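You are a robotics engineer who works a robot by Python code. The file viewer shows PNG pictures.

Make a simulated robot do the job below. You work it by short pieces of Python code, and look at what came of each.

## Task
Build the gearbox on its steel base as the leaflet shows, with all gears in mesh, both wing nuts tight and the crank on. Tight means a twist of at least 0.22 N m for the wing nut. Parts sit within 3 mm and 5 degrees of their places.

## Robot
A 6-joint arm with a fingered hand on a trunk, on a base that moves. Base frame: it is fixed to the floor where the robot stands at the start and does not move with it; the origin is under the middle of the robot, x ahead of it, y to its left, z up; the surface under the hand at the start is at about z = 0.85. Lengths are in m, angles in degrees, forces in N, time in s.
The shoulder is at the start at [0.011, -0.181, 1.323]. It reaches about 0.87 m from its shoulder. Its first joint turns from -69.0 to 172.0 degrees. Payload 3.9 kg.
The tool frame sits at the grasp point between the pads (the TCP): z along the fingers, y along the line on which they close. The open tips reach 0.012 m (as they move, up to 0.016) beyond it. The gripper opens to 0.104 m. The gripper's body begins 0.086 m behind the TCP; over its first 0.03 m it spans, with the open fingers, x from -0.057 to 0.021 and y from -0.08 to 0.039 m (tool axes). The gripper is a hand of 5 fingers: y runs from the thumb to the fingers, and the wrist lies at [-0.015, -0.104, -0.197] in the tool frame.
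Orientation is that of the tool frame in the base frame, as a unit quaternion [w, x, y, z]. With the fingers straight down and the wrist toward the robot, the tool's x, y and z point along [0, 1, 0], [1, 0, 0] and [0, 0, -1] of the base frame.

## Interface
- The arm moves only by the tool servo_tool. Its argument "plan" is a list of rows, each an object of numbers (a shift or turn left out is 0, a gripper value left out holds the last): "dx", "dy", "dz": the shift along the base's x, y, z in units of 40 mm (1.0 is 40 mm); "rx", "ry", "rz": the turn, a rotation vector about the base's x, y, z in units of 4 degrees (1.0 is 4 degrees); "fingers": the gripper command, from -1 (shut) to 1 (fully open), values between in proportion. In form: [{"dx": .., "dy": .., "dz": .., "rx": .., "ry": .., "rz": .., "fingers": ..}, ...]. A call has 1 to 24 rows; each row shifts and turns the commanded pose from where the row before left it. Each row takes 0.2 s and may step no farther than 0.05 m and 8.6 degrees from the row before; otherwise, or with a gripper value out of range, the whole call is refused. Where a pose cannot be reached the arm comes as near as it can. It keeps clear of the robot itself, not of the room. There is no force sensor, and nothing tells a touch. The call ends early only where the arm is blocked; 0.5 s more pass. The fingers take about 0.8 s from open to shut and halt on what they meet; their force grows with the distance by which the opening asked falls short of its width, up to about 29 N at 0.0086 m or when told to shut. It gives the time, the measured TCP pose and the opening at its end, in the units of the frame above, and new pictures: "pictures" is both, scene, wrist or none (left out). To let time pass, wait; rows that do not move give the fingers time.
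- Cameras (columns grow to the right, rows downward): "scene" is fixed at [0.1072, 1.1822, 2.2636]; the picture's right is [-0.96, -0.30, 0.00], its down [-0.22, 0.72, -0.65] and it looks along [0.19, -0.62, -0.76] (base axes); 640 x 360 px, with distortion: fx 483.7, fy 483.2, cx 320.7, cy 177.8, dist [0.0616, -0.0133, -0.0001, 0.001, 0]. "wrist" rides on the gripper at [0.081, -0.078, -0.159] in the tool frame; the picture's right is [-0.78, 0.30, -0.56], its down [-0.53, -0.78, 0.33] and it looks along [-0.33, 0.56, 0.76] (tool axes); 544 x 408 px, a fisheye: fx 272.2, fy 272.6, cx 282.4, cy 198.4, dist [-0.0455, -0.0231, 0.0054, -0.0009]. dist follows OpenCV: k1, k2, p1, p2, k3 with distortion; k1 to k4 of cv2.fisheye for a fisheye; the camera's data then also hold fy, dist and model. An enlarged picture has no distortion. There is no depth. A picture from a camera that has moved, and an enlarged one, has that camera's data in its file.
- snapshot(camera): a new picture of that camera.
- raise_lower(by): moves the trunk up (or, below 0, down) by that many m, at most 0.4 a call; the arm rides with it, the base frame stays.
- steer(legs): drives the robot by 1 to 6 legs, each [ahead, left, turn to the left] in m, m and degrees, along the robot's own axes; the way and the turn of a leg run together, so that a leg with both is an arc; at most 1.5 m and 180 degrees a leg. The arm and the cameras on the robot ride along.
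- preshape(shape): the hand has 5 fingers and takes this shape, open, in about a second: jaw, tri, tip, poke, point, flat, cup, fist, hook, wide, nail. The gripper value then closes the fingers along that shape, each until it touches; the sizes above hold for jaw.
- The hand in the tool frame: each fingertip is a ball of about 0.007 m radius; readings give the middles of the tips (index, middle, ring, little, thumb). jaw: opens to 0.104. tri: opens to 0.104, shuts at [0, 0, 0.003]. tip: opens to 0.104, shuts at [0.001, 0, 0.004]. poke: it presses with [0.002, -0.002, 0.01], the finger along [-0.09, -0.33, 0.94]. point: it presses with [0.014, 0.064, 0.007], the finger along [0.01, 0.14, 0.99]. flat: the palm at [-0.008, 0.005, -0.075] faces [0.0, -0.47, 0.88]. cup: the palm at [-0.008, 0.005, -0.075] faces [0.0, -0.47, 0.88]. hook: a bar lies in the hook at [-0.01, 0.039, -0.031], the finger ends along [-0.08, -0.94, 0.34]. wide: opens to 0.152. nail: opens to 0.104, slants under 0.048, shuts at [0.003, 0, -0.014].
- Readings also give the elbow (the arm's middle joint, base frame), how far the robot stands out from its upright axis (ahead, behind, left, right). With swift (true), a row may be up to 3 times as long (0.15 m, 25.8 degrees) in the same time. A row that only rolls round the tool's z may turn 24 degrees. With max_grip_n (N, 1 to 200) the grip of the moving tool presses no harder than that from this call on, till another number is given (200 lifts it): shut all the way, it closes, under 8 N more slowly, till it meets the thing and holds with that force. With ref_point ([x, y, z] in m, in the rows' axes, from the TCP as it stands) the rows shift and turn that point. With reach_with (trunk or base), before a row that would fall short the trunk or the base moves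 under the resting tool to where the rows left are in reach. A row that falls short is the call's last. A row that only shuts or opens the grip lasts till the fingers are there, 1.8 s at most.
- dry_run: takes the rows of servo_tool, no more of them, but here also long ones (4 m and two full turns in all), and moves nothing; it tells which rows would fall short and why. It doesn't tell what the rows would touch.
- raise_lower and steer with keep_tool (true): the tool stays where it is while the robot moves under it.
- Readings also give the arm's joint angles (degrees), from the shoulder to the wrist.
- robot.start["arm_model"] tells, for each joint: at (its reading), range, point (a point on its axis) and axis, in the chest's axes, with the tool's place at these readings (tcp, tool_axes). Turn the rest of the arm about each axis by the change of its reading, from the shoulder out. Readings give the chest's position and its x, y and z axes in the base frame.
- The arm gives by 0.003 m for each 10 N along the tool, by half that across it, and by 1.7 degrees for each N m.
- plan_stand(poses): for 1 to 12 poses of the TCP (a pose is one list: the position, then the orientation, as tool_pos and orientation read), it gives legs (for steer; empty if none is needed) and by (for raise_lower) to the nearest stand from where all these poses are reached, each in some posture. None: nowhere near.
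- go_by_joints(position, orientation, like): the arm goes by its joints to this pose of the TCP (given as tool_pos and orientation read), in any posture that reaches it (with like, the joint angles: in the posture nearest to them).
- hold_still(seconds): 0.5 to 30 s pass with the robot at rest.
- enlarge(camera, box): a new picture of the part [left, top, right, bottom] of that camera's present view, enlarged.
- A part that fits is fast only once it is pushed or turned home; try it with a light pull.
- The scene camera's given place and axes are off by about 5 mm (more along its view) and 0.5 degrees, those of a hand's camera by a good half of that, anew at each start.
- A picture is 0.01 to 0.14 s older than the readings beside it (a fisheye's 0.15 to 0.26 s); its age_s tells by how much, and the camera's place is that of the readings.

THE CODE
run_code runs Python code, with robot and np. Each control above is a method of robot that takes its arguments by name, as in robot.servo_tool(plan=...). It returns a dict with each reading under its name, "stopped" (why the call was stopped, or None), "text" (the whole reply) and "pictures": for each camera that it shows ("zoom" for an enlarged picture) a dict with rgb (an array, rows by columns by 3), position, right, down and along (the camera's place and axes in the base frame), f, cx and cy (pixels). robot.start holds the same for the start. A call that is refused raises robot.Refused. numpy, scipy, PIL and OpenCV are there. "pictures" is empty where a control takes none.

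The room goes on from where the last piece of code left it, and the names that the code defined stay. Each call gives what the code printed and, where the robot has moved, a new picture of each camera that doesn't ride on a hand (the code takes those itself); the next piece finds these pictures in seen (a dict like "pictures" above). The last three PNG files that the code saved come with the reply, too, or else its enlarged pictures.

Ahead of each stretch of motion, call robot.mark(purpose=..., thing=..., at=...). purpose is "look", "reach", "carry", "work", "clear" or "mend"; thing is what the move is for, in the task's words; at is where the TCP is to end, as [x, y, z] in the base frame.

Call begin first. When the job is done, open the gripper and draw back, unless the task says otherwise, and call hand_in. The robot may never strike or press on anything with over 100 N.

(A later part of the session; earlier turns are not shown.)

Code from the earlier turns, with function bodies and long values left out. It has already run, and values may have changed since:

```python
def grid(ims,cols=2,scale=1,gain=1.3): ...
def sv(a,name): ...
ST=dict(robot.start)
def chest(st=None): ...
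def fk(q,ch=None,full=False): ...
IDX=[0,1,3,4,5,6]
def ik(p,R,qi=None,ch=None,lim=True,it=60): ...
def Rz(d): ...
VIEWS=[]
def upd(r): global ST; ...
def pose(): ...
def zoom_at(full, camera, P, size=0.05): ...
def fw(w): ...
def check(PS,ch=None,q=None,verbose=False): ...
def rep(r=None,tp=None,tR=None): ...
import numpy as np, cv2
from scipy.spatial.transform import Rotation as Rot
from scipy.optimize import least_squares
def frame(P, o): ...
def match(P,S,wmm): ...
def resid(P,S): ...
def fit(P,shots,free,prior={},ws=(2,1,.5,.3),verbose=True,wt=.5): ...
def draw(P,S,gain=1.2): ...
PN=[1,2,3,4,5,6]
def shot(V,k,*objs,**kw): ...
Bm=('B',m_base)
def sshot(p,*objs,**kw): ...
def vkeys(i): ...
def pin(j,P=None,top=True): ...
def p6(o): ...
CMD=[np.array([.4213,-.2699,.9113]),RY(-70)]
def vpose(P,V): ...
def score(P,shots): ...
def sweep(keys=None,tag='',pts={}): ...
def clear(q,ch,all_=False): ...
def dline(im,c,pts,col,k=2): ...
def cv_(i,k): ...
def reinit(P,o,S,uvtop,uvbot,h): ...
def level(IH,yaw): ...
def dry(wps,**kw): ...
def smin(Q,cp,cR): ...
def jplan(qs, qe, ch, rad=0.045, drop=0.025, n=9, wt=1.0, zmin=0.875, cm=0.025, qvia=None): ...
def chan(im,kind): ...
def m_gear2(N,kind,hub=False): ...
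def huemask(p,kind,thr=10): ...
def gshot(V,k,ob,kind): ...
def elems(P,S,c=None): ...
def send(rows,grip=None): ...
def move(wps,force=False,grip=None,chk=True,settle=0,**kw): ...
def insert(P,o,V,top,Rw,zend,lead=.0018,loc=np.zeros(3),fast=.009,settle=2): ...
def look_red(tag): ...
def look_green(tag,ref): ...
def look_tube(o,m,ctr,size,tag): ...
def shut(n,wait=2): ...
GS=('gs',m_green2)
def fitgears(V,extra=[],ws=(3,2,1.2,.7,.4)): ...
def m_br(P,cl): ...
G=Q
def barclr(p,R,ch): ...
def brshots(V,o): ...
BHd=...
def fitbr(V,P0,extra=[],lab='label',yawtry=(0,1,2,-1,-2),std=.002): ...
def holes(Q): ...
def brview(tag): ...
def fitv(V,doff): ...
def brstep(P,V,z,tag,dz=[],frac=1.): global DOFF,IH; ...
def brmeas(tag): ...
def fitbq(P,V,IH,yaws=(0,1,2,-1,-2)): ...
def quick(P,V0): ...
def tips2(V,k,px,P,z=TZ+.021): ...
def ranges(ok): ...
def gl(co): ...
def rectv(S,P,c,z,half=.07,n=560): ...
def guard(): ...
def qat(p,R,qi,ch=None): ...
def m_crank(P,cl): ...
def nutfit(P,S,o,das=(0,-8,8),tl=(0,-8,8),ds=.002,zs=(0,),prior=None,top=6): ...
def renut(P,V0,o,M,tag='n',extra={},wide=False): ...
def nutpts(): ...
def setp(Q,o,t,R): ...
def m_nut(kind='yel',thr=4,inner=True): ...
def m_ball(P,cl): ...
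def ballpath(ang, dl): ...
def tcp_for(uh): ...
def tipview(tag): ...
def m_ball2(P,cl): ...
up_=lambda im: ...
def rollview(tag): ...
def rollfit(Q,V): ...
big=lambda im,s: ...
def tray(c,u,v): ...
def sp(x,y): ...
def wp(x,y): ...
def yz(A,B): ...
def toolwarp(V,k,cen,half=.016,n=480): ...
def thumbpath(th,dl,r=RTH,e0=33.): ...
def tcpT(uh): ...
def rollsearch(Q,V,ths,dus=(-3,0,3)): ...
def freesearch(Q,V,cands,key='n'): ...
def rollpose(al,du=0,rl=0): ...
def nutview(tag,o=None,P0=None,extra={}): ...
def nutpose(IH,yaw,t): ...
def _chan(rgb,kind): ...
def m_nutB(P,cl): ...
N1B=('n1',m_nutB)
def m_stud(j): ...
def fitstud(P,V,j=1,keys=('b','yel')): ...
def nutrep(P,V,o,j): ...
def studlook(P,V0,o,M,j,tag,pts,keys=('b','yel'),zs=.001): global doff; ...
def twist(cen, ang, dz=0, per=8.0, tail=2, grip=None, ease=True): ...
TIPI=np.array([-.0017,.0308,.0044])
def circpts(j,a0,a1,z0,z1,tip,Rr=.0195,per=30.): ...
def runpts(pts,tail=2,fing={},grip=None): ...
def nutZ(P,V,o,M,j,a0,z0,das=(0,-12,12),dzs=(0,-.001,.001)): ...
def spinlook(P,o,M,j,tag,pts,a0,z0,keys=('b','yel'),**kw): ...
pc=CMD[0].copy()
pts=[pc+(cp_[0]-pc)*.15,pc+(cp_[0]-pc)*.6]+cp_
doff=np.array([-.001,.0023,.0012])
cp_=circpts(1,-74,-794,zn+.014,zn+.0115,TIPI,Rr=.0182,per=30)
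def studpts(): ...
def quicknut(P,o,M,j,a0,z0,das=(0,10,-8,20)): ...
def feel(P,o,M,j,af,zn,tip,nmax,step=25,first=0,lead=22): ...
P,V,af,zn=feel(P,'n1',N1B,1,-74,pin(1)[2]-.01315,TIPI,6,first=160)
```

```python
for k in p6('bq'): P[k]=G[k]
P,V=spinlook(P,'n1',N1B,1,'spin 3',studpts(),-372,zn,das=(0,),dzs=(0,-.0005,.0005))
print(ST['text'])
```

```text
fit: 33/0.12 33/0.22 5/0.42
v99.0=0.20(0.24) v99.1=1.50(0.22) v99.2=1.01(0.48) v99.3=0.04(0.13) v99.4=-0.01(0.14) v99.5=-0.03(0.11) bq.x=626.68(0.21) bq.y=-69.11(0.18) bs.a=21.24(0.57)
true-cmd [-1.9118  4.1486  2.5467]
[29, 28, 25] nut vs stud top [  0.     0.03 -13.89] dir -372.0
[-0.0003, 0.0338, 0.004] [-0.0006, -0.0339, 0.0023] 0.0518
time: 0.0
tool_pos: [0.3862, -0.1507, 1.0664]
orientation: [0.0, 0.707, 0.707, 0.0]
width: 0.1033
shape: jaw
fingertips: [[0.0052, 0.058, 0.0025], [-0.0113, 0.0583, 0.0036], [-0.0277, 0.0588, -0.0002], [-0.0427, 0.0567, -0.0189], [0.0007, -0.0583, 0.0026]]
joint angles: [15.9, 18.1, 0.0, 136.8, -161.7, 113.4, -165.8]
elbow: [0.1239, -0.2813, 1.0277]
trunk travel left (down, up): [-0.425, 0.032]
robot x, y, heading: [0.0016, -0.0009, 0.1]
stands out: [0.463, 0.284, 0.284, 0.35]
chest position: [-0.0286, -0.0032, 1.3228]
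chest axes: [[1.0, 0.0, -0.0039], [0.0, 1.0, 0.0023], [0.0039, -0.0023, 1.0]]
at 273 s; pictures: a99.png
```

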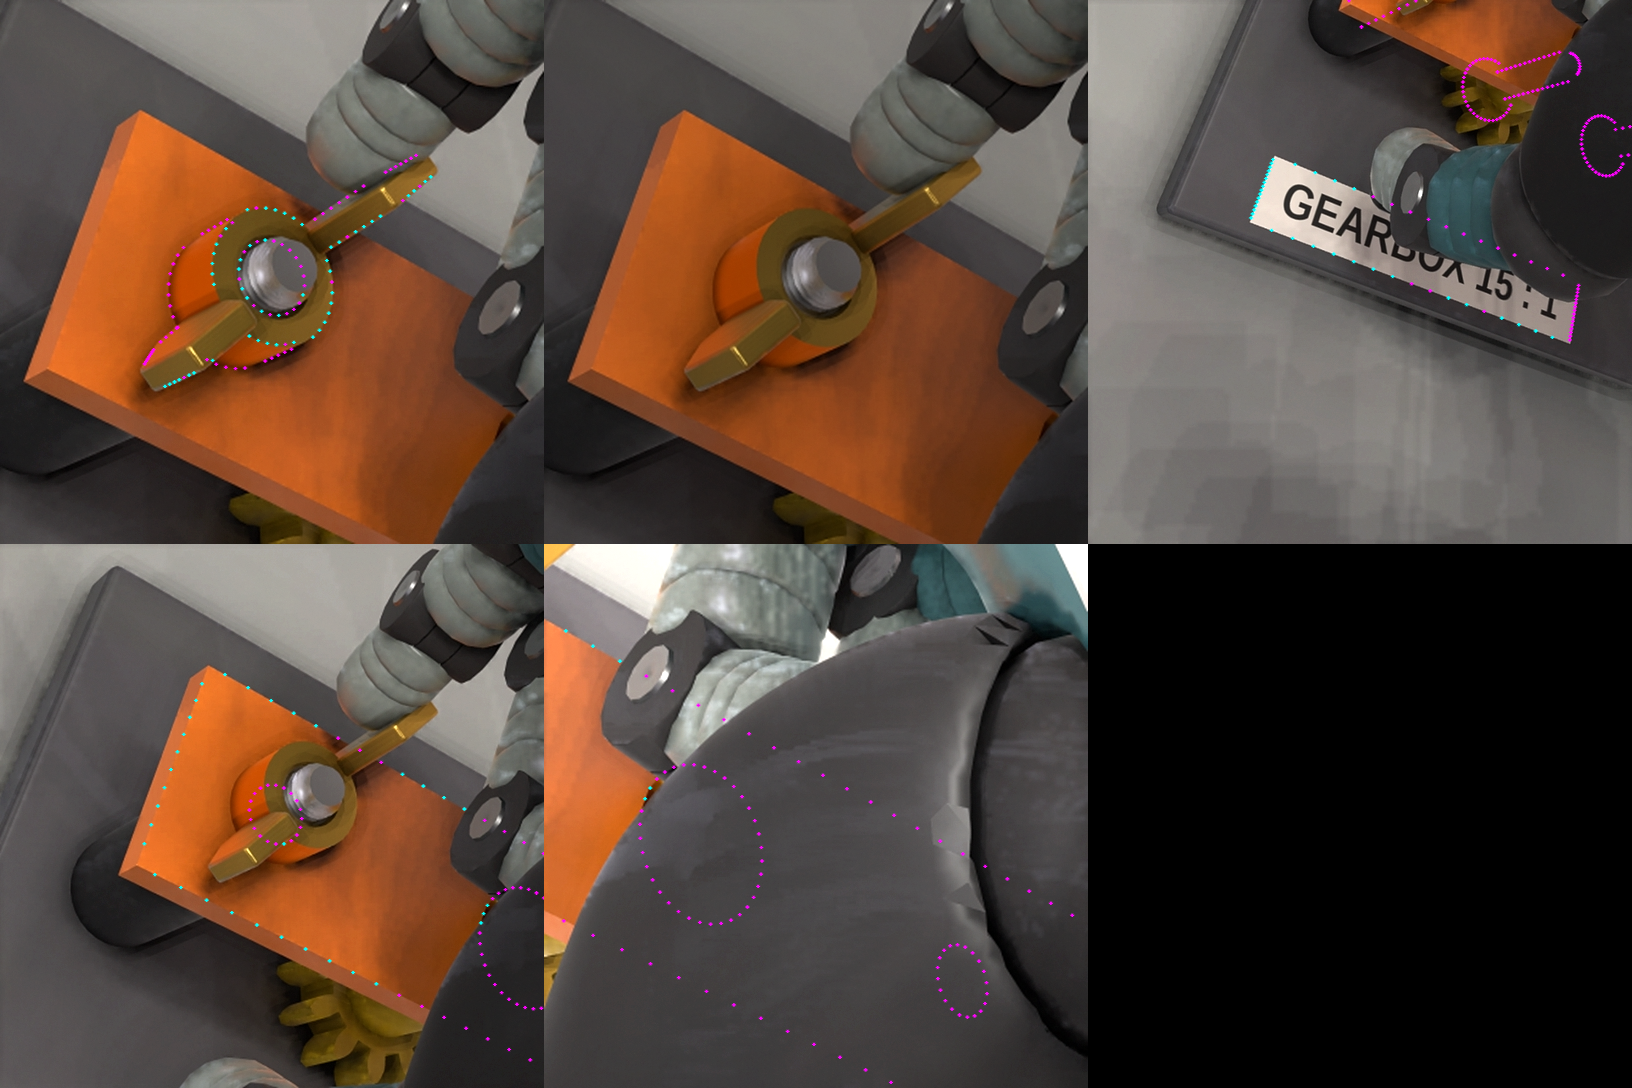

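```python
def feel(P,o,M,j,af,an,zn,tip,nmax,step=20,fi=0):
    ims=[]
    for i in range(nmax):
        a1=af-step; z1=zn+(a1-af)/360*.00125
        cp_=circpts(j,af,a1,zn+.0135,z1+.0135,tip,Rr=.0175,per=15); af,zn=a1,z1
        rows=[];p=CMD[0]
        for x in cp_[1:]: d=(x-p)/.04; rows.append(dict(dx=float(d[0]),dy=float(d[1]),dz=float(d[2]))); p=x
        r,ok=send(rows+[{'dz':0}])
        if not ok: break
        CMD[0]=np.array(p); Q,V,S,sc=quicknut(P,o,M,j,an-step,zn); a2=np.degrees(Q[o+'.a']); adv=an-a2; an=a2; ims.append(draw(Q,S))
        print('finger %.0f nut %.1f adv %.1f gap %.1f score %d'%(af,an,adv,af-an,sc),'dev',np.round((vpose(Q,V)[0]-CMD[0]-doff)*1e3,1),'read',np.round((pose()[0]-CMD[0])*1e3,1),ST['fingertips'][fi],ST['width'])
        if adv<step*.6 or af-an<6 or sc<15: break
    sv(grid(ims[-6:],3,gain=1.1),'f%d.png'%V['id']); return Q,V,af,an,zn
doff=np.array([-.0017,.0025,.0015])
for k in p6('bq'): P[k]=G[k]
P,V,af,an,zn=feel(P,'n1',N1B,1,af,-372,pin(1)[2]-.0139,TIPI,6)
```

```text
finger -379 nut -386.2 adv 14.2 gap 7.2 score 27 dev [ 1.8  2.1 -0. ] read [-0.8  3.4  2.9] [-0.0001, 0.0329, 0.0044] 0.0517
finger -399 nut -382.9 adv -3.4 gap -16.1 score 4 dev [-2.1  0.4 -0. ] read [1.2 4.6 1.7] [0.0001, 0.035, 0.0043] 0.0522
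at 276 s; pictures: scene, f101.png
```

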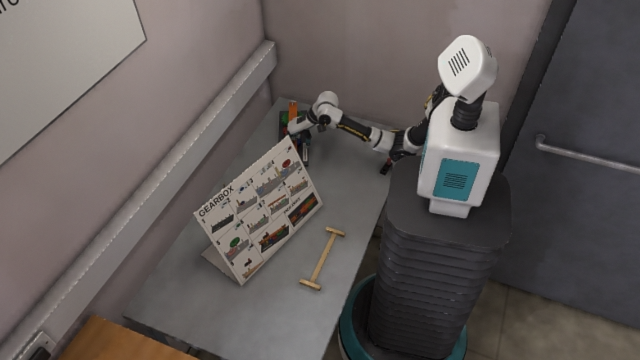

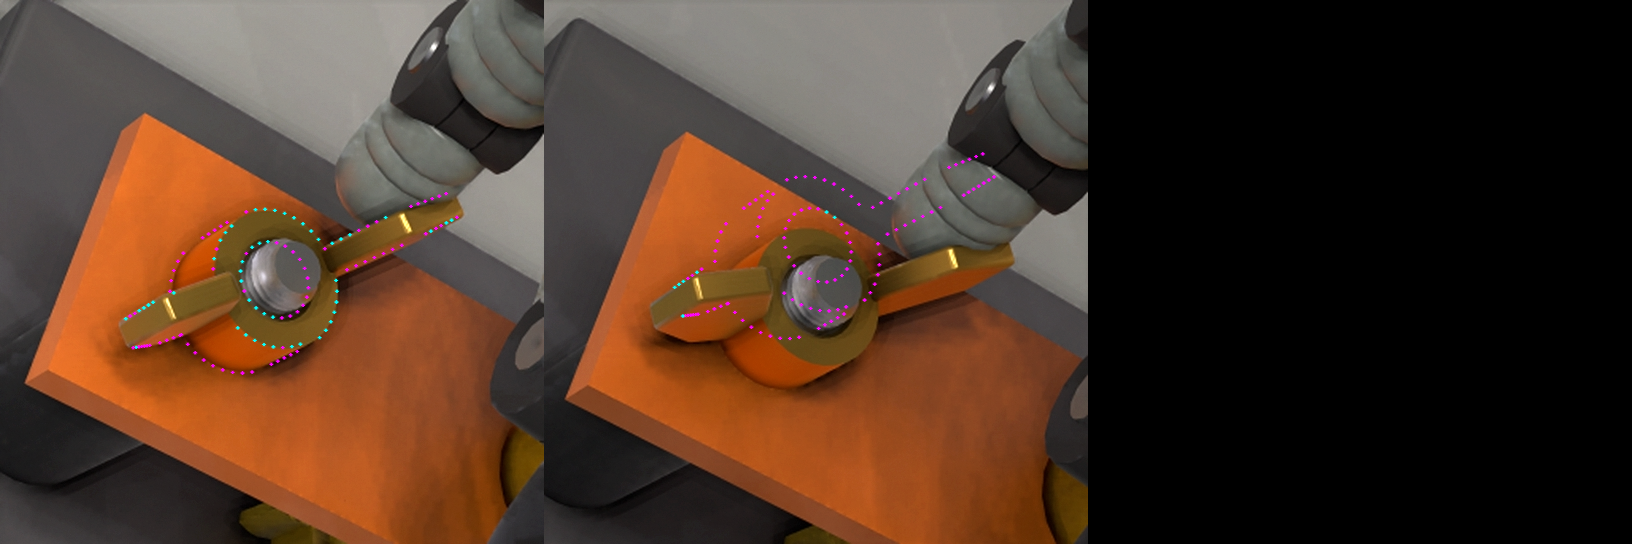

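```python
for k in p6('bq'): P[k]=G[k]
_d=doff.copy(); doff=pose()[0]-CMD[0]+np.array([0.0005,.0018,.0005])
P,V=spinlook(P,'n1',N1B,1,'tight 1',studpts(),-398,pin(1)[2]-.0141,das=(0,6,-6),dzs=(0,))
doff=_d
rep(ST,*CMD)
SCN=robot.snapshot(camera='scene')['pictures']['scene']
zb=zoom_at(SCN,'scene',pin(5)+[0,0,-.02],.09); zb1=zoom_at(SCN,'scene',[.575,-.065,.863],.06)
Sg=sshot(zb,BHd,GS); Sl=sshot(zb1,Bm); Sl['skip']=[a+str(j) for a in 'wpt' for j in PN]
sv(grid([up_(draw(G,Sg)),up_(draw(G,Sl))],2,gain=1.3),'sc.png')
```

```text
fit: 24/0.13 36/0.15 15/0.39
v102.0=1.41(0.23) v102.1=3.03(0.19) v102.2=2.17(0.40) v102.3=0.04(0.13) v102.4=-0.01(0.14) v102.5=-0.02(0.12) bq.x=626.69(0.21) bq.y=-69.07(0.17) bs.a=21.24(0.57)
true-cmd [0.0328 6.9381 3.4746]
[32, 32, 32] nut vs stud top [ -0.01   0.03 -13.9 ] dir -396.6
[0.0001, 0.035, 0.0043] [-0.0006, -0.0339, 0.0023] 0.0522
t=275.4 p=[ 0.5966 -0.0372  0.9338] yaw=16.51 z_axis=[ 0.0371  0.0397 -0.9985] w=0.0522 err_mm=[1.2 4.6 1.7] err_deg=[0.44 0.13 0.54]
at 276 s; pictures: a102.png, sc.png
```

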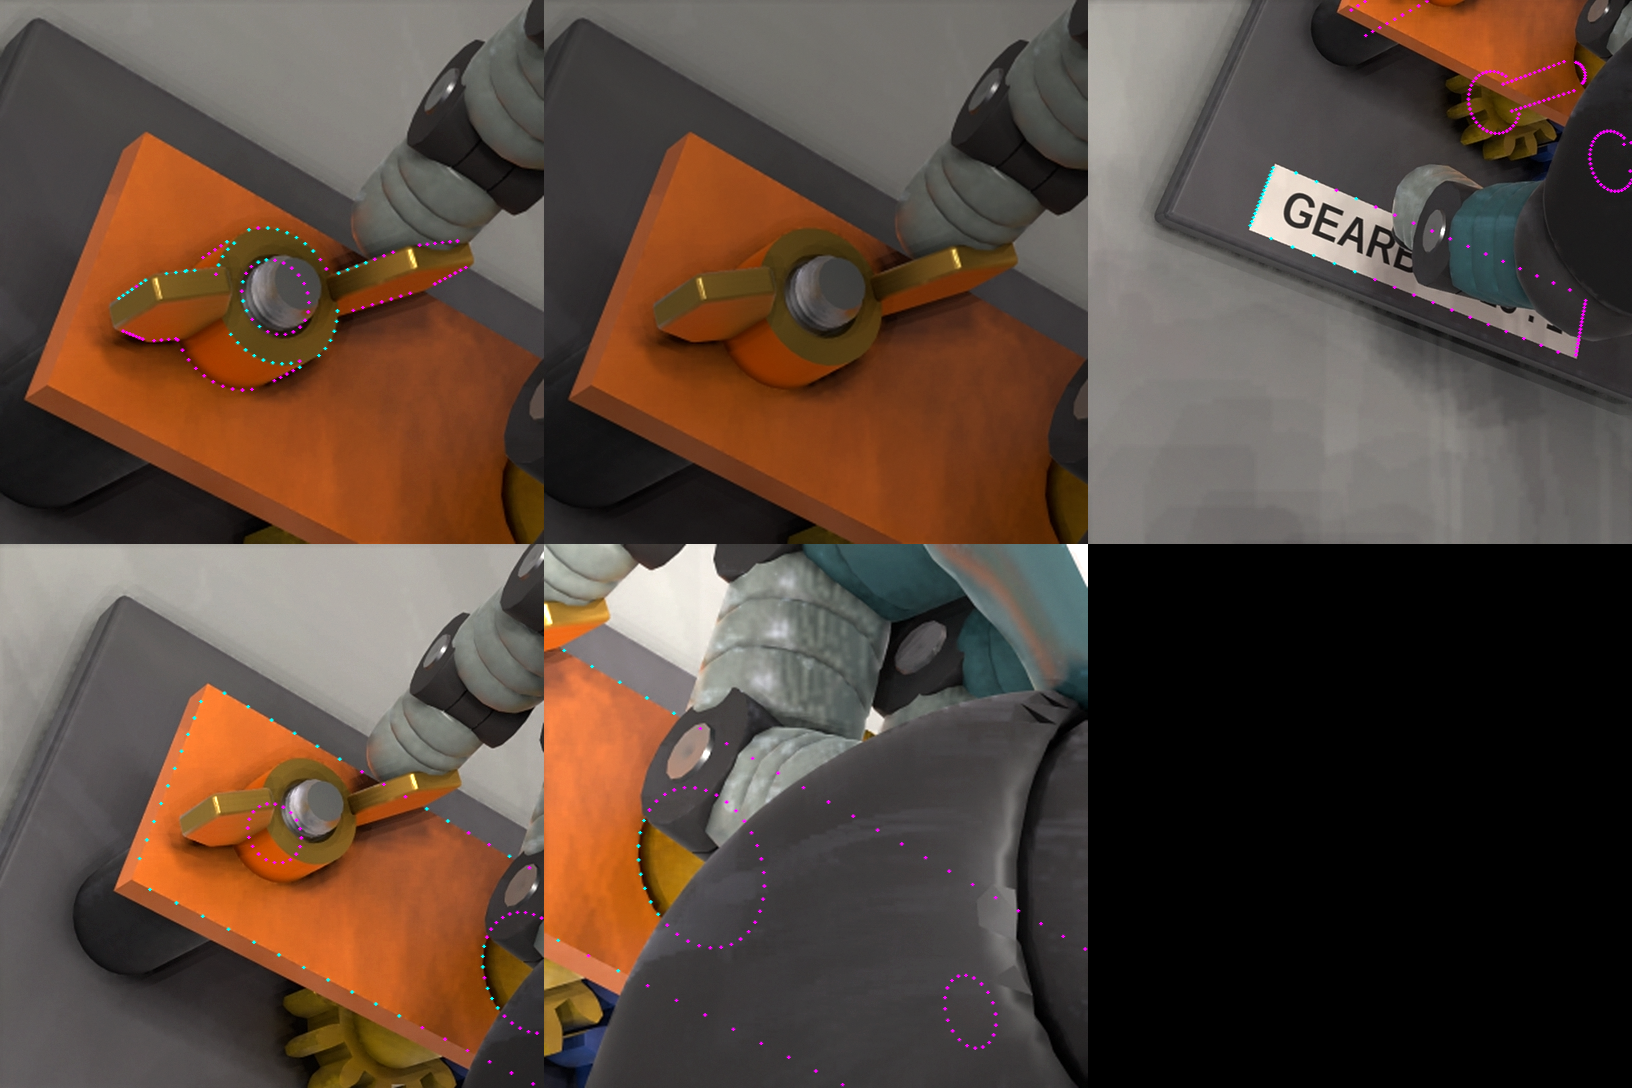

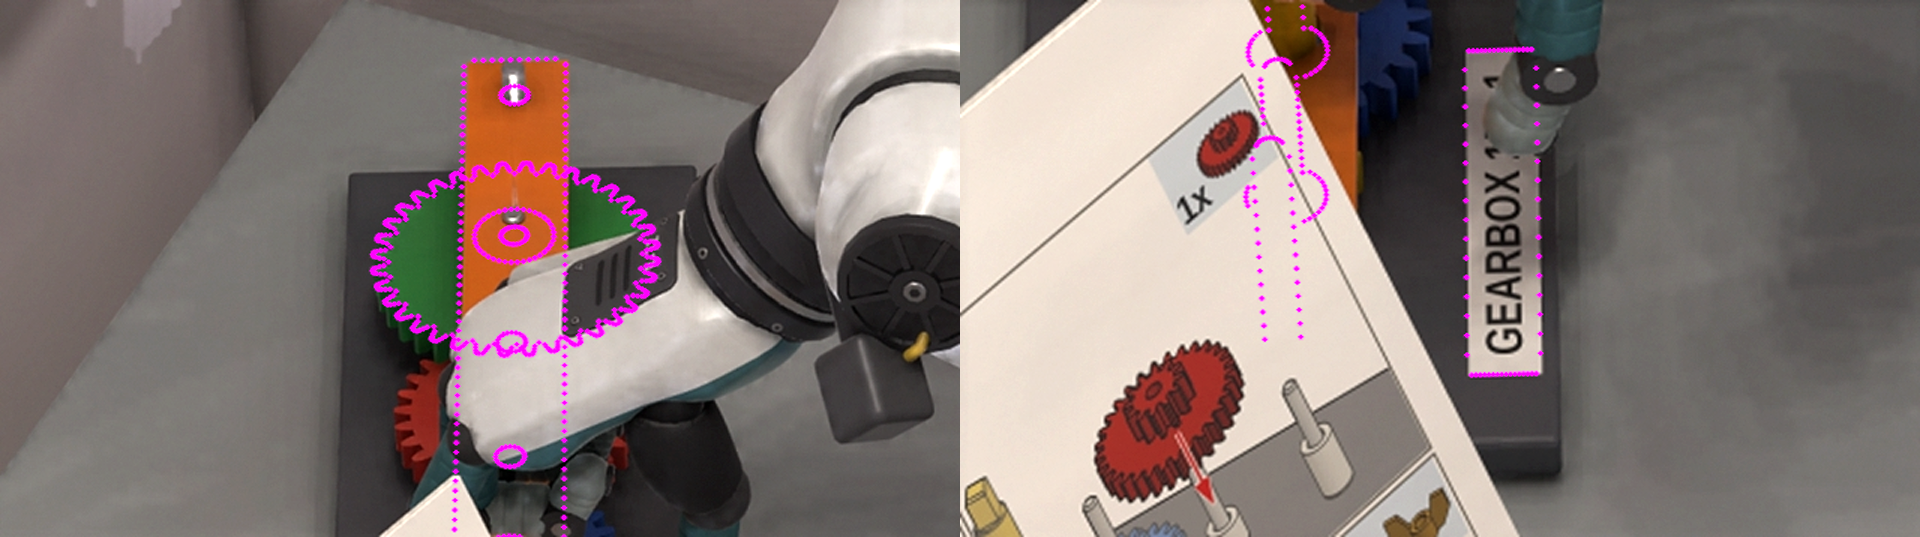

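```python
for v in VIEWS[-13:]:
    s=v['st']; qq=np.array(s['joint angles'],float); chv=(np.array(s['chest position']),np.array(s['chest axes']).T)
    print(v['tag'],s['chest position'],s['chest axes'][0],s['robot x, y, heading'],np.round((fk(qq,chv)[0]-s['tool_pos'])*1e3,1),s['joint angles'])
tp,Rv=vpose(P,V); tipw=tp+Rv@(TIPI+np.array(ST['fingertips'][0])-[.0001,.032,.0032]); t,R=frame(P,'n1'); print('tip in nut',R.T@(tipw-t)*1e3)
```

```text
nut turned [0.024, 0.187, 1.3234] [0.9966, 0.0826, -0.0044] [0.055, 0.1906, 4.6] [-1.1  3.8  1.9] [19.6, 12.2, 0.0, 97.5, 20.0, -77.8, -8.1]
spin 1 [0.0248, 0.1855, 1.3225] [0.9966, 0.0826, -0.0044] [0.0551, 0.1906, 4.6] [-0.1  3.3  2.1] [13.6, 16.3, 0.0, 104.7, 23.2, -78.2, -5.5]
spin 2 [0.0248, 0.1854, 1.3225] [0.9966, 0.0826, -0.0044] [0.055, 0.1906, 4.6] [-0.6  2.7  0.5] [13.5, 15.9, 0.0, 104.3, 22.8, -77.7, -5.8]
qn [0.0242, 0.1863, 1.3235] [0.9966, 0.0827, -0.0035] [0.055, 0.1906, 4.6] [-0.1  3.   2.2] [11.4, 9.9, 0.0, 108.6, 17.0, -80.3, -6.2]
qn [0.0244, 0.1867, 1.3235] [0.9966, 0.0827, -0.0036] [0.055, 0.1906, 4.6] [0.5 2.3 2.1] [12.8, 9.0, 0.0, 106.9, 16.3, -80.1, -6.8]
qn [0.0246, 0.1868, 1.3235] [0.9966, 0.0827, -0.0037] [0.055, 0.1906, 4.6] [0.9 2.3 3.4] [14.2, 8.8, 0.0, 105.1, 16.3, -79.8, -7.2]
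qn [0.0247, 0.1858, 1.3221] [0.9966, 0.0827, -0.0039] [0.055, 0.1906, 4.6] [0.4 1.4 0.9] [15.2, 9.3, 0.0, 103.5, 16.9, -79.3, -7.4]
qn [0.0247, 0.1862, 1.3221] [0.9966, 0.0827, -0.0038] [0.055, 0.1906, 4.6] [0.2 1.3 1. ] [15.9, 10.5, 0.0, 102.4, 18.1, -78.8, -7.4]
qn [0.024, 0.1872, 1.3227] [0.9966, 0.0827, -0.004] [0.055, 0.1906, 4.6] [-0.2  3.9  2.2] [16.1, 11.9, 0.0, 101.8, 19.7, -78.2, -7.4]
spin 3 [0.024, 0.1872, 1.3227] [0.9966, 0.0827, -0.004] [0.055, 0.1906, 4.6] [-0.2  3.9  2.2] [16.1, 11.9, 0.0, 101.8, 19.7, -78.2, -7.4]
qn [0.0247, 0.1868, 1.3227] [0.9966, 0.0828, -0.0042] [0.055, 0.1907, 4.6] [-0.9  1.3  1.2] [15.8, 13.2, 0.0, 101.9, 21.1, -77.9, -7.2]
qn [0.0262, 0.1884, 1.3239] [0.9966, 0.0828, -0.0048] [0.0551, 0.1907, 4.7] [-0.8  2.7  3.9] [15.3, 14.2, 0.0, 102.4, 22.1, -77.7, -7.0]
tight 1 [0.0262, 0.1884, 1.3239] [0.9966, 0.0828, -0.0048] [0.0551, 0.1907, 4.7] [-0.8  2.7  3.9] [15.3, 14.2, 0.0, 102.4, 22.1, -77.7, -7.0]
tip in nut [17.82    6.5106 14.4501]
at 276 s; pictures: none, as the robot has not moved
```

```python
def pushto(P,o,M,j,an,D,zn,tip,tag,rc=.017,pts=None,keys=('b','yel'),fi=0,face=.0065):
    global doff
    a=np.radians(an); er=np.array([np.cos(a),np.sin(a),0]); et=np.array([-np.sin(a),np.cos(a),0])
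    p=np.r_[pin(j)[:2],zn+.013]+rc*er+(face-D)*et-CMD[1]@tip-doff
    r=runpts([CMD[0]+(p-CMD[0])*f for f in (.4,.8,1)],tail=2)
    _d=doff.copy(); doff=pose()[0]-CMD[0]+np.array([0.0008,.0022,.0012])
    P=dict(P)
    for k in p6('bq'): P[k]=G[k]
    Q,V=spinlook(P,o,M,j,tag,pts or studpts(),an,zn,keys=keys,das=(0,6,-6),dzs=(0,)); doff=_d
    tp,Rv=vpose(Q,V); t,R=frame(Q,o); print('arm give in nut axes',np.round(R.T@(tp-CMD[0]-doff)*1e3,1),'tip in nut',np.round(R.T@(tp+Rv@(tip+np.array(ST['fingertips'][fi])-[.0001,.032,.0032])-t)*1e3,1),ST['joint angles'])
    return Q,V
zn=pin(1)[2]-.0139
P,V=pushto(P,'n1',N1B,1,-406,.0094,zn,TIPI,'tight 2')
```

```text
check: err 0.0000 margin 38 maxstep 1 (0.07, 'table:elbow') [ 14.  16.   0. 103.  23. -76.  -6.]
t=277.1 p=[ 0.5926 -0.0397  0.9338] yaw=16.51 z_axis=[ 0.0399  0.0401 -0.9984] w=0.0524 err_mm=[1.1 5.3 2.1] err_deg=[ 0.46 -0.03  0.54]
fit: 28/0.15 36/0.25 15/0.14
v103.0=-0.76(0.25) v103.1=2.24(0.23) v103.2=1.65(0.49) v103.3=0.01(0.14) v103.4=-0.02(0.14) v103.5=0.01(0.12) bq.x=626.74(0.23) bq.y=-69.03(0.18) bs.a=21.24(0.57)
true-cmd [0.9756 7.9064 4.501 ]
[31, 31, 30] nut vs stud top [ -0.01   0.12 -13.85] dir -406.9
[0.0001, 0.035, 0.0043] [-0.0006, -0.0339, 0.0023] 0.0524
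arm give in nut axes [-2.1  5.6  3. ] tip in nut [16.1  5.9 15.2] [14.6, 15.0, 0.0, 103.2, 22.9, -77.5, -6.6]
at 277 s; pictures: scene, a103.png
```

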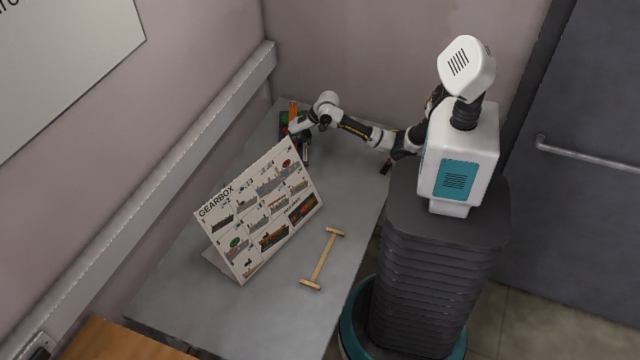

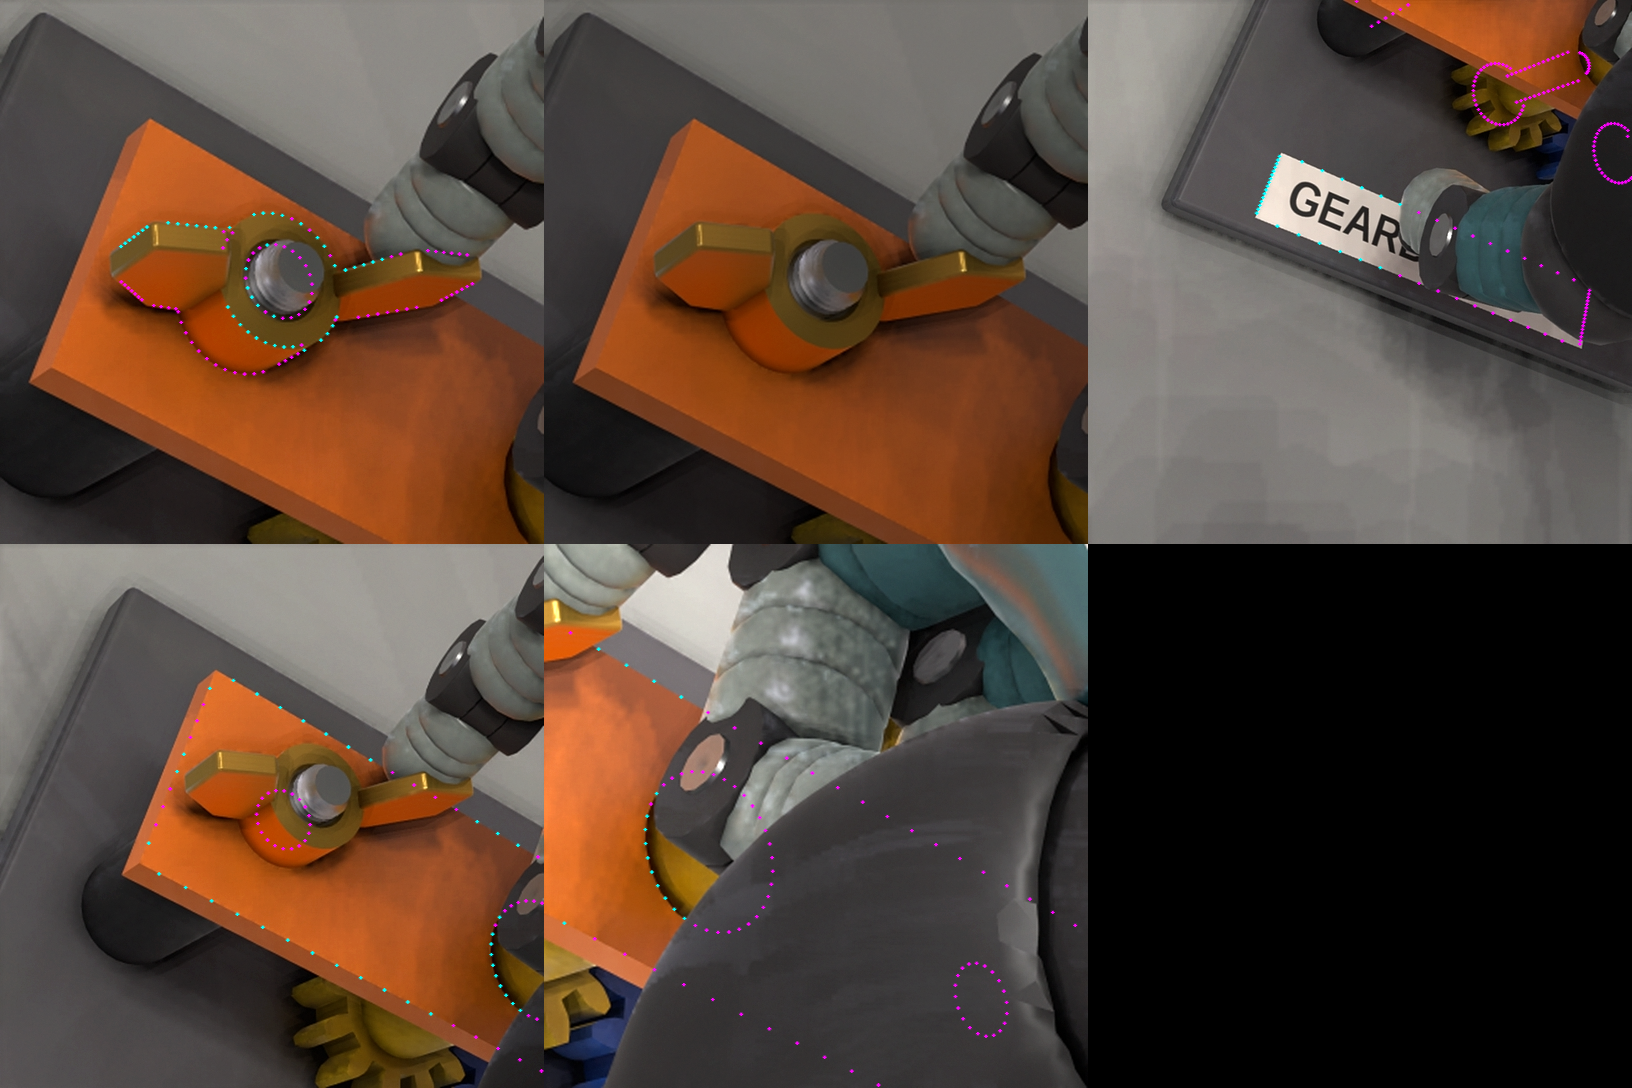

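```python
def Jac(q,ch,pt=None):
    pp,RR,pts,axs=fk(np.array(q,float),ch,True); pt=pp if pt is None else pt
    return np.array([np.r_[np.cross(axs[i],pt-pts[i]),axs[i]] for i in IDX]).T,RR
J0,R0_=Jac(robot.start['joint angles'],(np.array(robot.start['chest position']),np.array(robot.start['chest axes']).T))
print(np.round(J0,3))
qc=np.array(ST['joint angles'],float); Jc,_=Jac(qc,chest()); Jt,_=Jac(qc,chest(),pose()[0]+pose()[1]@TIPI)
qu,e=ik(CMD[0],CMD[1],qc); print('q-ik(cmd)',np.round(qc-qu,2)[IDX])
s=VIEWS[92]['st']; print('baseline',np.round(np.array(s['joint angles'])-ik(np.array(s['tool_pos'])-[-.0012,-.0003,.0008],CMD[1],qc)[0],2)[IDX])
nn=np.array([np.cos(np.radians(43)),np.sin(np.radians(43)),0]); print('joint torque per N',np.round(Jt[:3].T@nn,3))
obs=np.r_[.0024,.0053,.003,np.radians([.4,-.1,.5])]
for ks in [(600,600,600,200,200,50),(800,800,400,400,400,40),(1000,1000,1000,100,100,100),(700,700,700,300,300,25),(500,500,500,500,500,500)]:
    Ci=np.diag(1/np.array(ks,float)); C0=J0@Ci@J0.T
    A=Jc@Ci@Jt[:3].T; W_=np.diag([1,1,1,.25,.25,.25]); Fh=np.linalg.lstsq(W_@A,W_@obs,rcond=None)[0]
    print(ks,'start mm/10N',np.round(np.diag(C0)[:3]*1e4,1),'deg/Nm',np.round(np.degrees(np.diag(C0)[3:]),2),'F',np.round(Fh,1),'Fn %.1f'%(Fh@nn),'pred',np.round((A@Fh)[:3]*1e3,1),np.round(np.degrees((A@Fh)[3:]),2))
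```

```text
[[ 0.256  0.009 -0.078 -0.11  -0.189  0.012]
 [ 0.    -0.348  0.082  0.176 -0.054  0.035]
 [ 0.375 -0.033  0.237  0.014 -0.104  0.009]
 [ 0.    -0.963 -0.084  0.471 -0.196  0.602]
 [-1.     0.    -0.951  0.227  0.969 -0.001]
 [ 0.    -0.271  0.299  0.852 -0.149 -0.799]]
q-ik(cmd) [ 0.51 -0.68  0.63  0.05 -0.95 -0.2 ]
baseline [ 0.18 -0.75  0.47 -0.8  -0.84 -0.02]
joint torque per N [ 0.31  -0.336  0.134  0.149  0.163  0.015]
(600, 600, 600, 200, 200, 50) start mm/10N [3.6 4.1 3.9] deg/Nm [0.58 0.47 0.96] F [-8.4  6.   8.9] Fn -2.0 pred [1.1 4.5 3.1] [ 0.71 -0.33  0.23]
(800, 800, 400, 400, 400, 40) start mm/10N [2.2 2.8 3.5] deg/Nm [0.62 0.34 1.04] F [-4.1  8.3  5.1] Fn 2.7 pred [1.  4.5 3. ] [ 0.69 -0.38  0.11]
(1000, 1000, 1000, 100, 100, 100) start mm/10N [5.5 4.8 3.1] deg/Nm [0.41 0.68 0.8 ] F [-12.2   5.   14.8] Fn -5.5 pred [1.1 4.2 3.3] [ 0.75 -0.28  0.36]
(700, 700, 700, 300, 300, 25) start mm/10N [2.7 3.5 3.2] deg/Nm [0.96 0.35 1.62] F [-9.4  6.8  9.9] Fn -2.2 pred [1.1 4.2 3.1] [ 0.74 -0.29  0.02]
(500, 500, 500, 500, 500, 500) start mm/10N [2.4 3.3 4.2] deg/Nm [0.18 0.33 0.18] F [-2.7  7.5  4.4] Fn 3.1 pred [1.5 5.  2.8] [ 0.61 -0.41  0.25]
at 277 s; pictures: none, as the robot has not moved
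```

```python
P,V=pushto(P,'n1',N1B,1,-419,.0115,zn-.002,TIPI,'tight 3',rc=.018)
```

```text
check: err 0.0000 margin 39 maxstep 1 (0.069, 'table:elbow') [ 13.  17.   0. 103.  24. -76.  -6.]
t=278.5 p=[ 0.5896 -0.0432  0.9339] yaw=16.51 z_axis=[ 0.0495  0.0429 -0.9979] w=0.0529 err_mm=[2.8 5.6 4.2] err_deg=[ 0.62 -0.58  0.53]
fit: 26/0.10 37/0.10 18/0.16
v104.0=0.57(0.25) v104.1=2.26(0.21) v104.2=1.17(0.48) v104.3=0.01(0.14) v104.4=-0.01(0.13) v104.5=0.00(0.11) bq.x=626.72(0.23) bq.y=-69.11(0.17) bs.a=21.24(0.57)
true-cmd [2.8383 7.5557 5.7058]
[34, 33, 30] nut vs stud top [ -0.05   0.04 -13.74] dir -422.5
[0.0004, 0.0358, 0.0038] [-0.0006, -0.0339, 0.0023] 0.0529
arm give in nut axes [-2.4  6.4  4.2] tip in nut [16.   6.5 15. ] [13.5, 16.1, 0.0, 104.1, 23.8, -76.8, -6.2]
at 279 s; pictures: scene, a104.png
```

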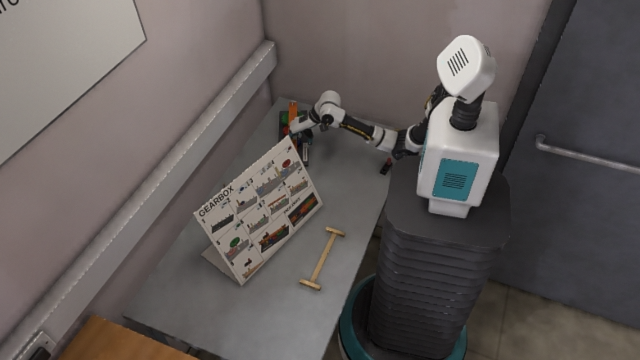

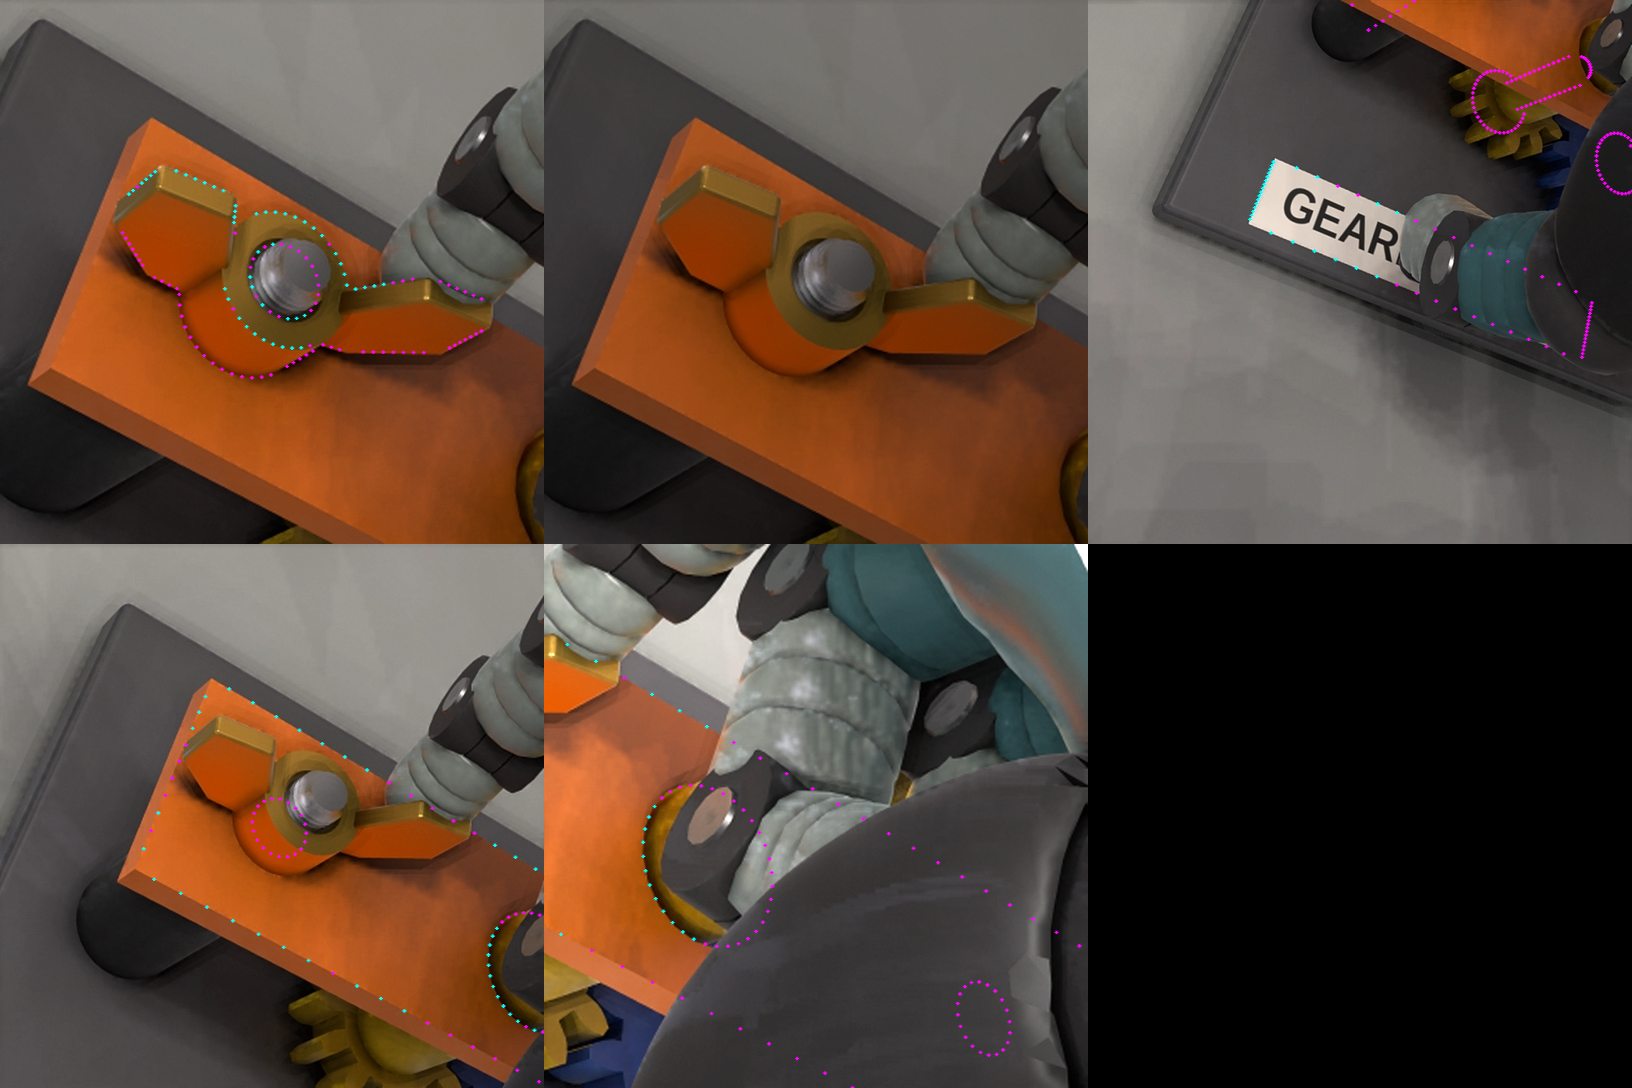

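```python
def force(P,V,o,tip,ks=(700,700,700,300,300,25),rot0=(.05,.1,.05)):
    qc=np.array(V['st']['joint angles'],float); ch=(np.array(V['st']['chest position']),np.array(V['st']['chest axes']).T); tp,Rv=vpose(P,V)
    Jc,_=Jac(qc,ch); pp,RR=fk(qc,ch)[:2]; Jt,_=Jac(qc,ch,pp+RR@tip); A=Jc@np.diag(1/np.array(ks,float))@Jt[:3].T; t,R=frame(P,o)
    ob=np.r_[tp-CMD[0]-doff,Rot.from_matrix(Rv@CMD[1].T).as_rotvec()-np.radians(rot0)]; W_=np.diag([1/.0007]*3+[1/np.radians(.2)]*3); M=W_@A@R
    Fn=np.linalg.lstsq(np.r_[M,[[1/3,0,0],[0,0,1/3]]],np.r_[W_@ob,0,0],rcond=None)[0]
    print('F radial,normal,up',np.round(Fn,1),'obs',np.round(ob[:3]*1e3,1),np.round(np.degrees(ob[3:]),2),'pred',np.round((A@R@Fn)[:3]*1e3,1),np.round(np.degrees((A@R@Fn)[3:]),2)); return Fn
force(P,V,'n1',TIPI)
P,V=pushto(P,'n1',N1B,1,-436,.013,zn-.003,TIPI,'tight 4',rc=.019)
force(P,V,'n1',TIPI)
```

```text
F radial,normal,up [-1.7 12.4 -0. ] obs [4.5 5.1 4.2] [ 0.6  -0.55  0.64] pred [3.7 4.4 4.2] [ 0.88 -0.73 -0.12]
check: err 0.0000 margin 39 maxstep 1 (0.067, 'table:elbow') [ 11.  18.   0. 105.  24. -76.  -5.]
t=279.8 p=[ 0.5848 -0.0452  0.9341] yaw=16.35 z_axis=[ 0.0523  0.0432 -0.9977] w=0.0511 err_mm=[4.7 5.6 5.4] err_deg=[ 0.65 -0.74  0.37]
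fit: 5/2.25 7/0.95 4/0.86
v105.0=2.12(0.54) v105.1=4.35(0.29) v105.2=3.03(0.80) v105.3=0.13(0.14) v105.4=0.01(0.15) v105.5=-0.12(0.14) bq.x=626.61(0.27) bq.y=-68.78(0.25) bs.a=21.24(0.57)
true-cmd [5.1808 9.4733 8.0123]
[6, 5, 1] nut vs stud top [ -0.14  -0.9  -19.77] dir -433.2
[-0.001, 0.0332, 0.004] [-0.0006, -0.0339, 0.0023] 0.0511
arm give in nut axes [-4.7  8.6  6.5] tip in nut [14.   2.9 22. ] [12.2, 16.7, 0.0, 105.4, 24.1, -76.5, -5.6]
F radial,normal,up [-4.  18.5 -0.6] obs [6.9 7.  6.5] [ 0.65 -0.69  0.36] pred [5.7 5.6 6.4] [ 1.15 -1.13 -0.2 ]
at 280 s; pictures: scene, a105.png
```

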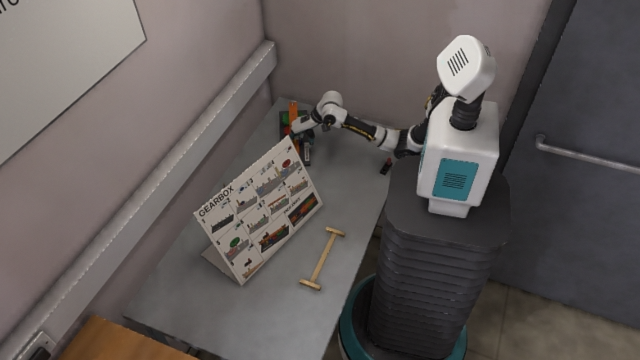

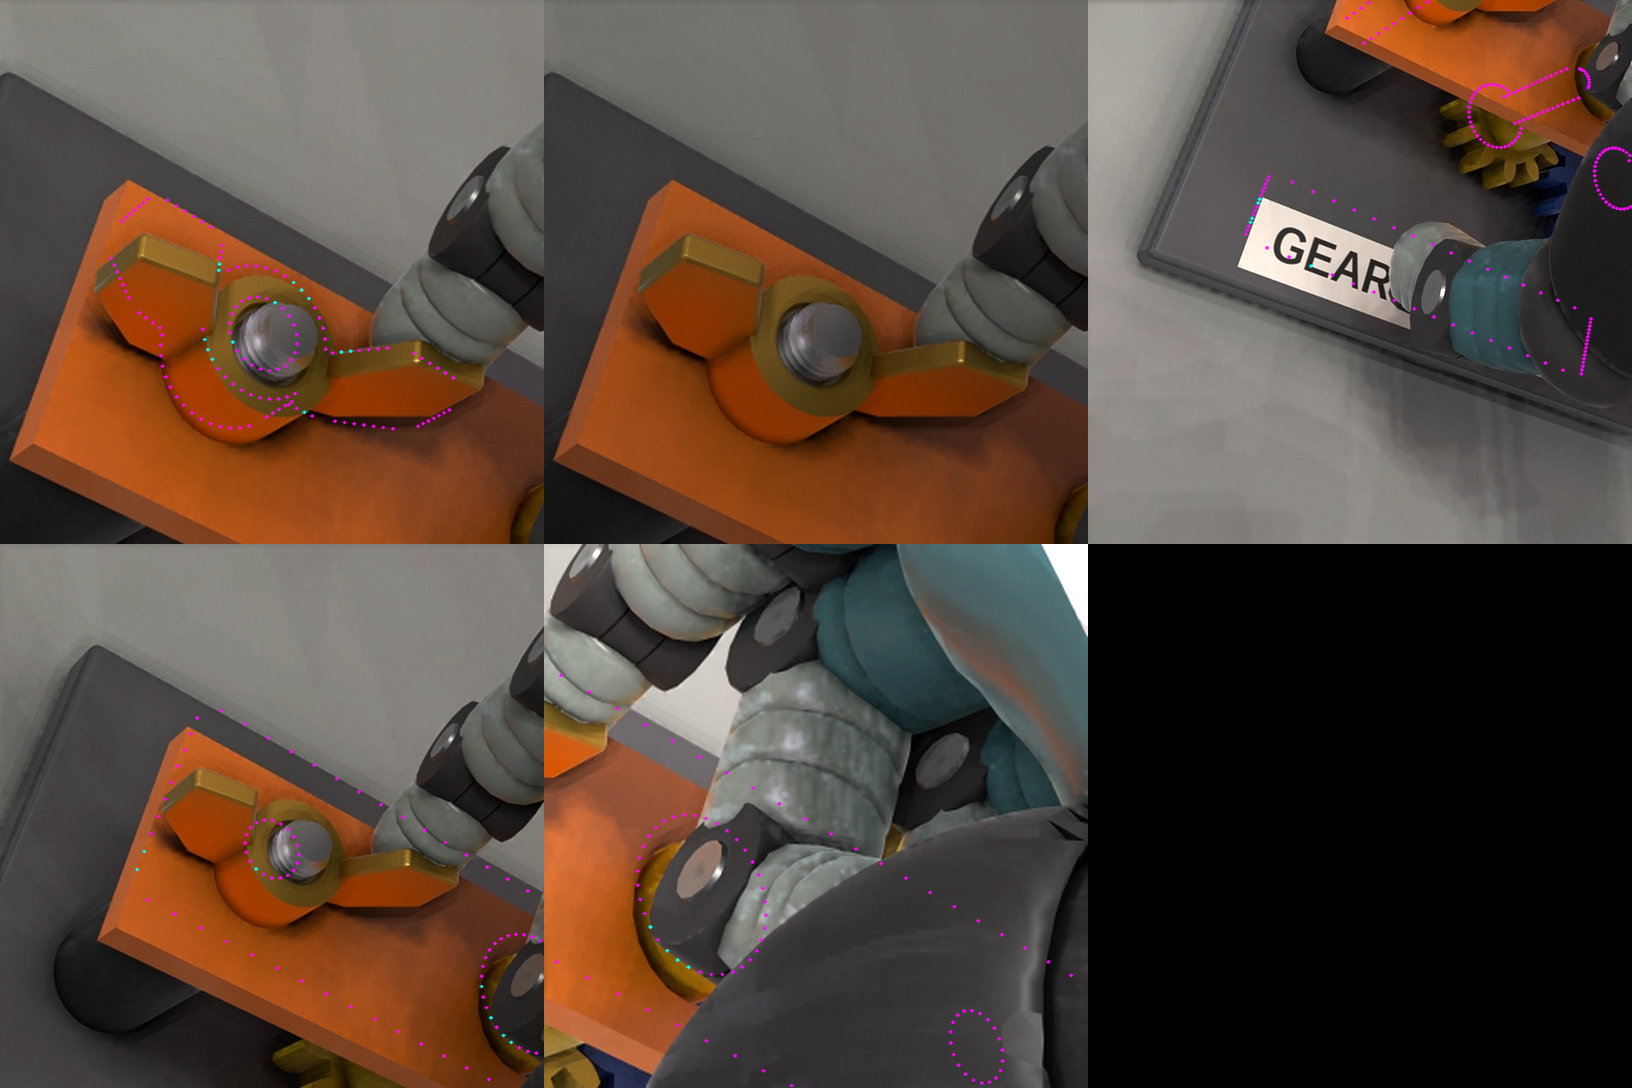

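```python
ASM=['B','ys','bs','rs','gs','bq']
def shift(P,dx,dy,da,objs=ASM,src=None):
    src=src or G; Q=dict(P); c=pin(4,src)[:2]; M=Rz(np.degrees(da))[:2,:2]
    for o in objs:
        Q[o+'.x'],Q[o+'.y']=c+M@(np.array([src[o+'.x'],src[o+'.y']])-c)+[dx,dy]; Q[o+'.a']=src[o+'.a']+da
    return Q
def fitasm(P,shots,x0=(0,0,0),vk=[],vs=.002,ws=(3,2,1,.6,.4),objs=ASM,verbose=True):
    # one rigid shift of the whole gearbox, and the given view offsets
    x=np.r_[x0,[P.get(k,0) for k in vk]]; v0=x[3:].copy()
    def mk(x):
        Q=shift(P,*x[:3],objs=objs); Q.update(dict(zip(vk,x[3:]))); return Q
    for w in ws:
        Q=mk(x)
        for S in shots: match(Q,S,w)
        f=lambda x:np.r_[np.concatenate([resid(mk(x),S) for S in shots])/.4,(x[3:]-v0)/vs]
        x=least_squares(f,x,x_scale=[.001,.001,.01]+[.001]*len(vk),loss='soft_l1',max_nfev=8).x
    Q=mk(x); sc=score(Q,shots)
    if verbose: print('shift mm',np.round(x[:2]*1e3,2),'deg %.2f'%np.degrees(x[2]),'view',np.round(x[3:]*1e3,2),[(len(resid(Q,S)),round(float(np.std(resid(Q,S))),2)) for S in shots])
    return Q,x,sc
def sceneshots():
    SCN=robot.snapshot(camera='scene')['pictures']['scene']
    zb=zoom_at(SCN,'scene',pin(5)+[0,0,-.02],.09); zb1=zoom_at(SCN,'scene',[.575,-.065,.863],.06)
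    Sg=sshot(zb,BHd); Sg2=sshot(zb,GS); Sg2['mask']=huemask(zb,'green'); Sl=sshot(zb1,Bm); Sl['skip']=[a+str(j) for a in 'wpt' for j in PN]; return [Sg,Sg2,Sl]
# reference: the same fit on the scene zooms taken before the slide
S0=[sshot(zb,BHd),sshot(zb,GS),sshot(zb1,Bm)]; S0[1]['mask']=huemask(zb,'green'); S0[2]['skip']=[a+str(j) for a in 'wpt' for j in PN]
_,xr,_=fitasm(G,S0,ws=(1.5,1,.6))
SS=sceneshots()
Qa,xa,_=fitasm(G,SS,x0=(-.003,-.001,np.radians(1.6)))
sv(grid([up_(draw(Qa,s)) for s in SS],2,gain=1.3),'sc.png')
```

```text
shift mm [-0.6   0.24] deg -0.07 view [] [(46, 0.47), (144, 0.26), (19, 0.27)]
shift mm [-3.93 -1.29] deg 1.69 view [] [(59, 0.42), (136, 0.38), (27, 0.32)]
at 280 s; pictures: sc.png
```

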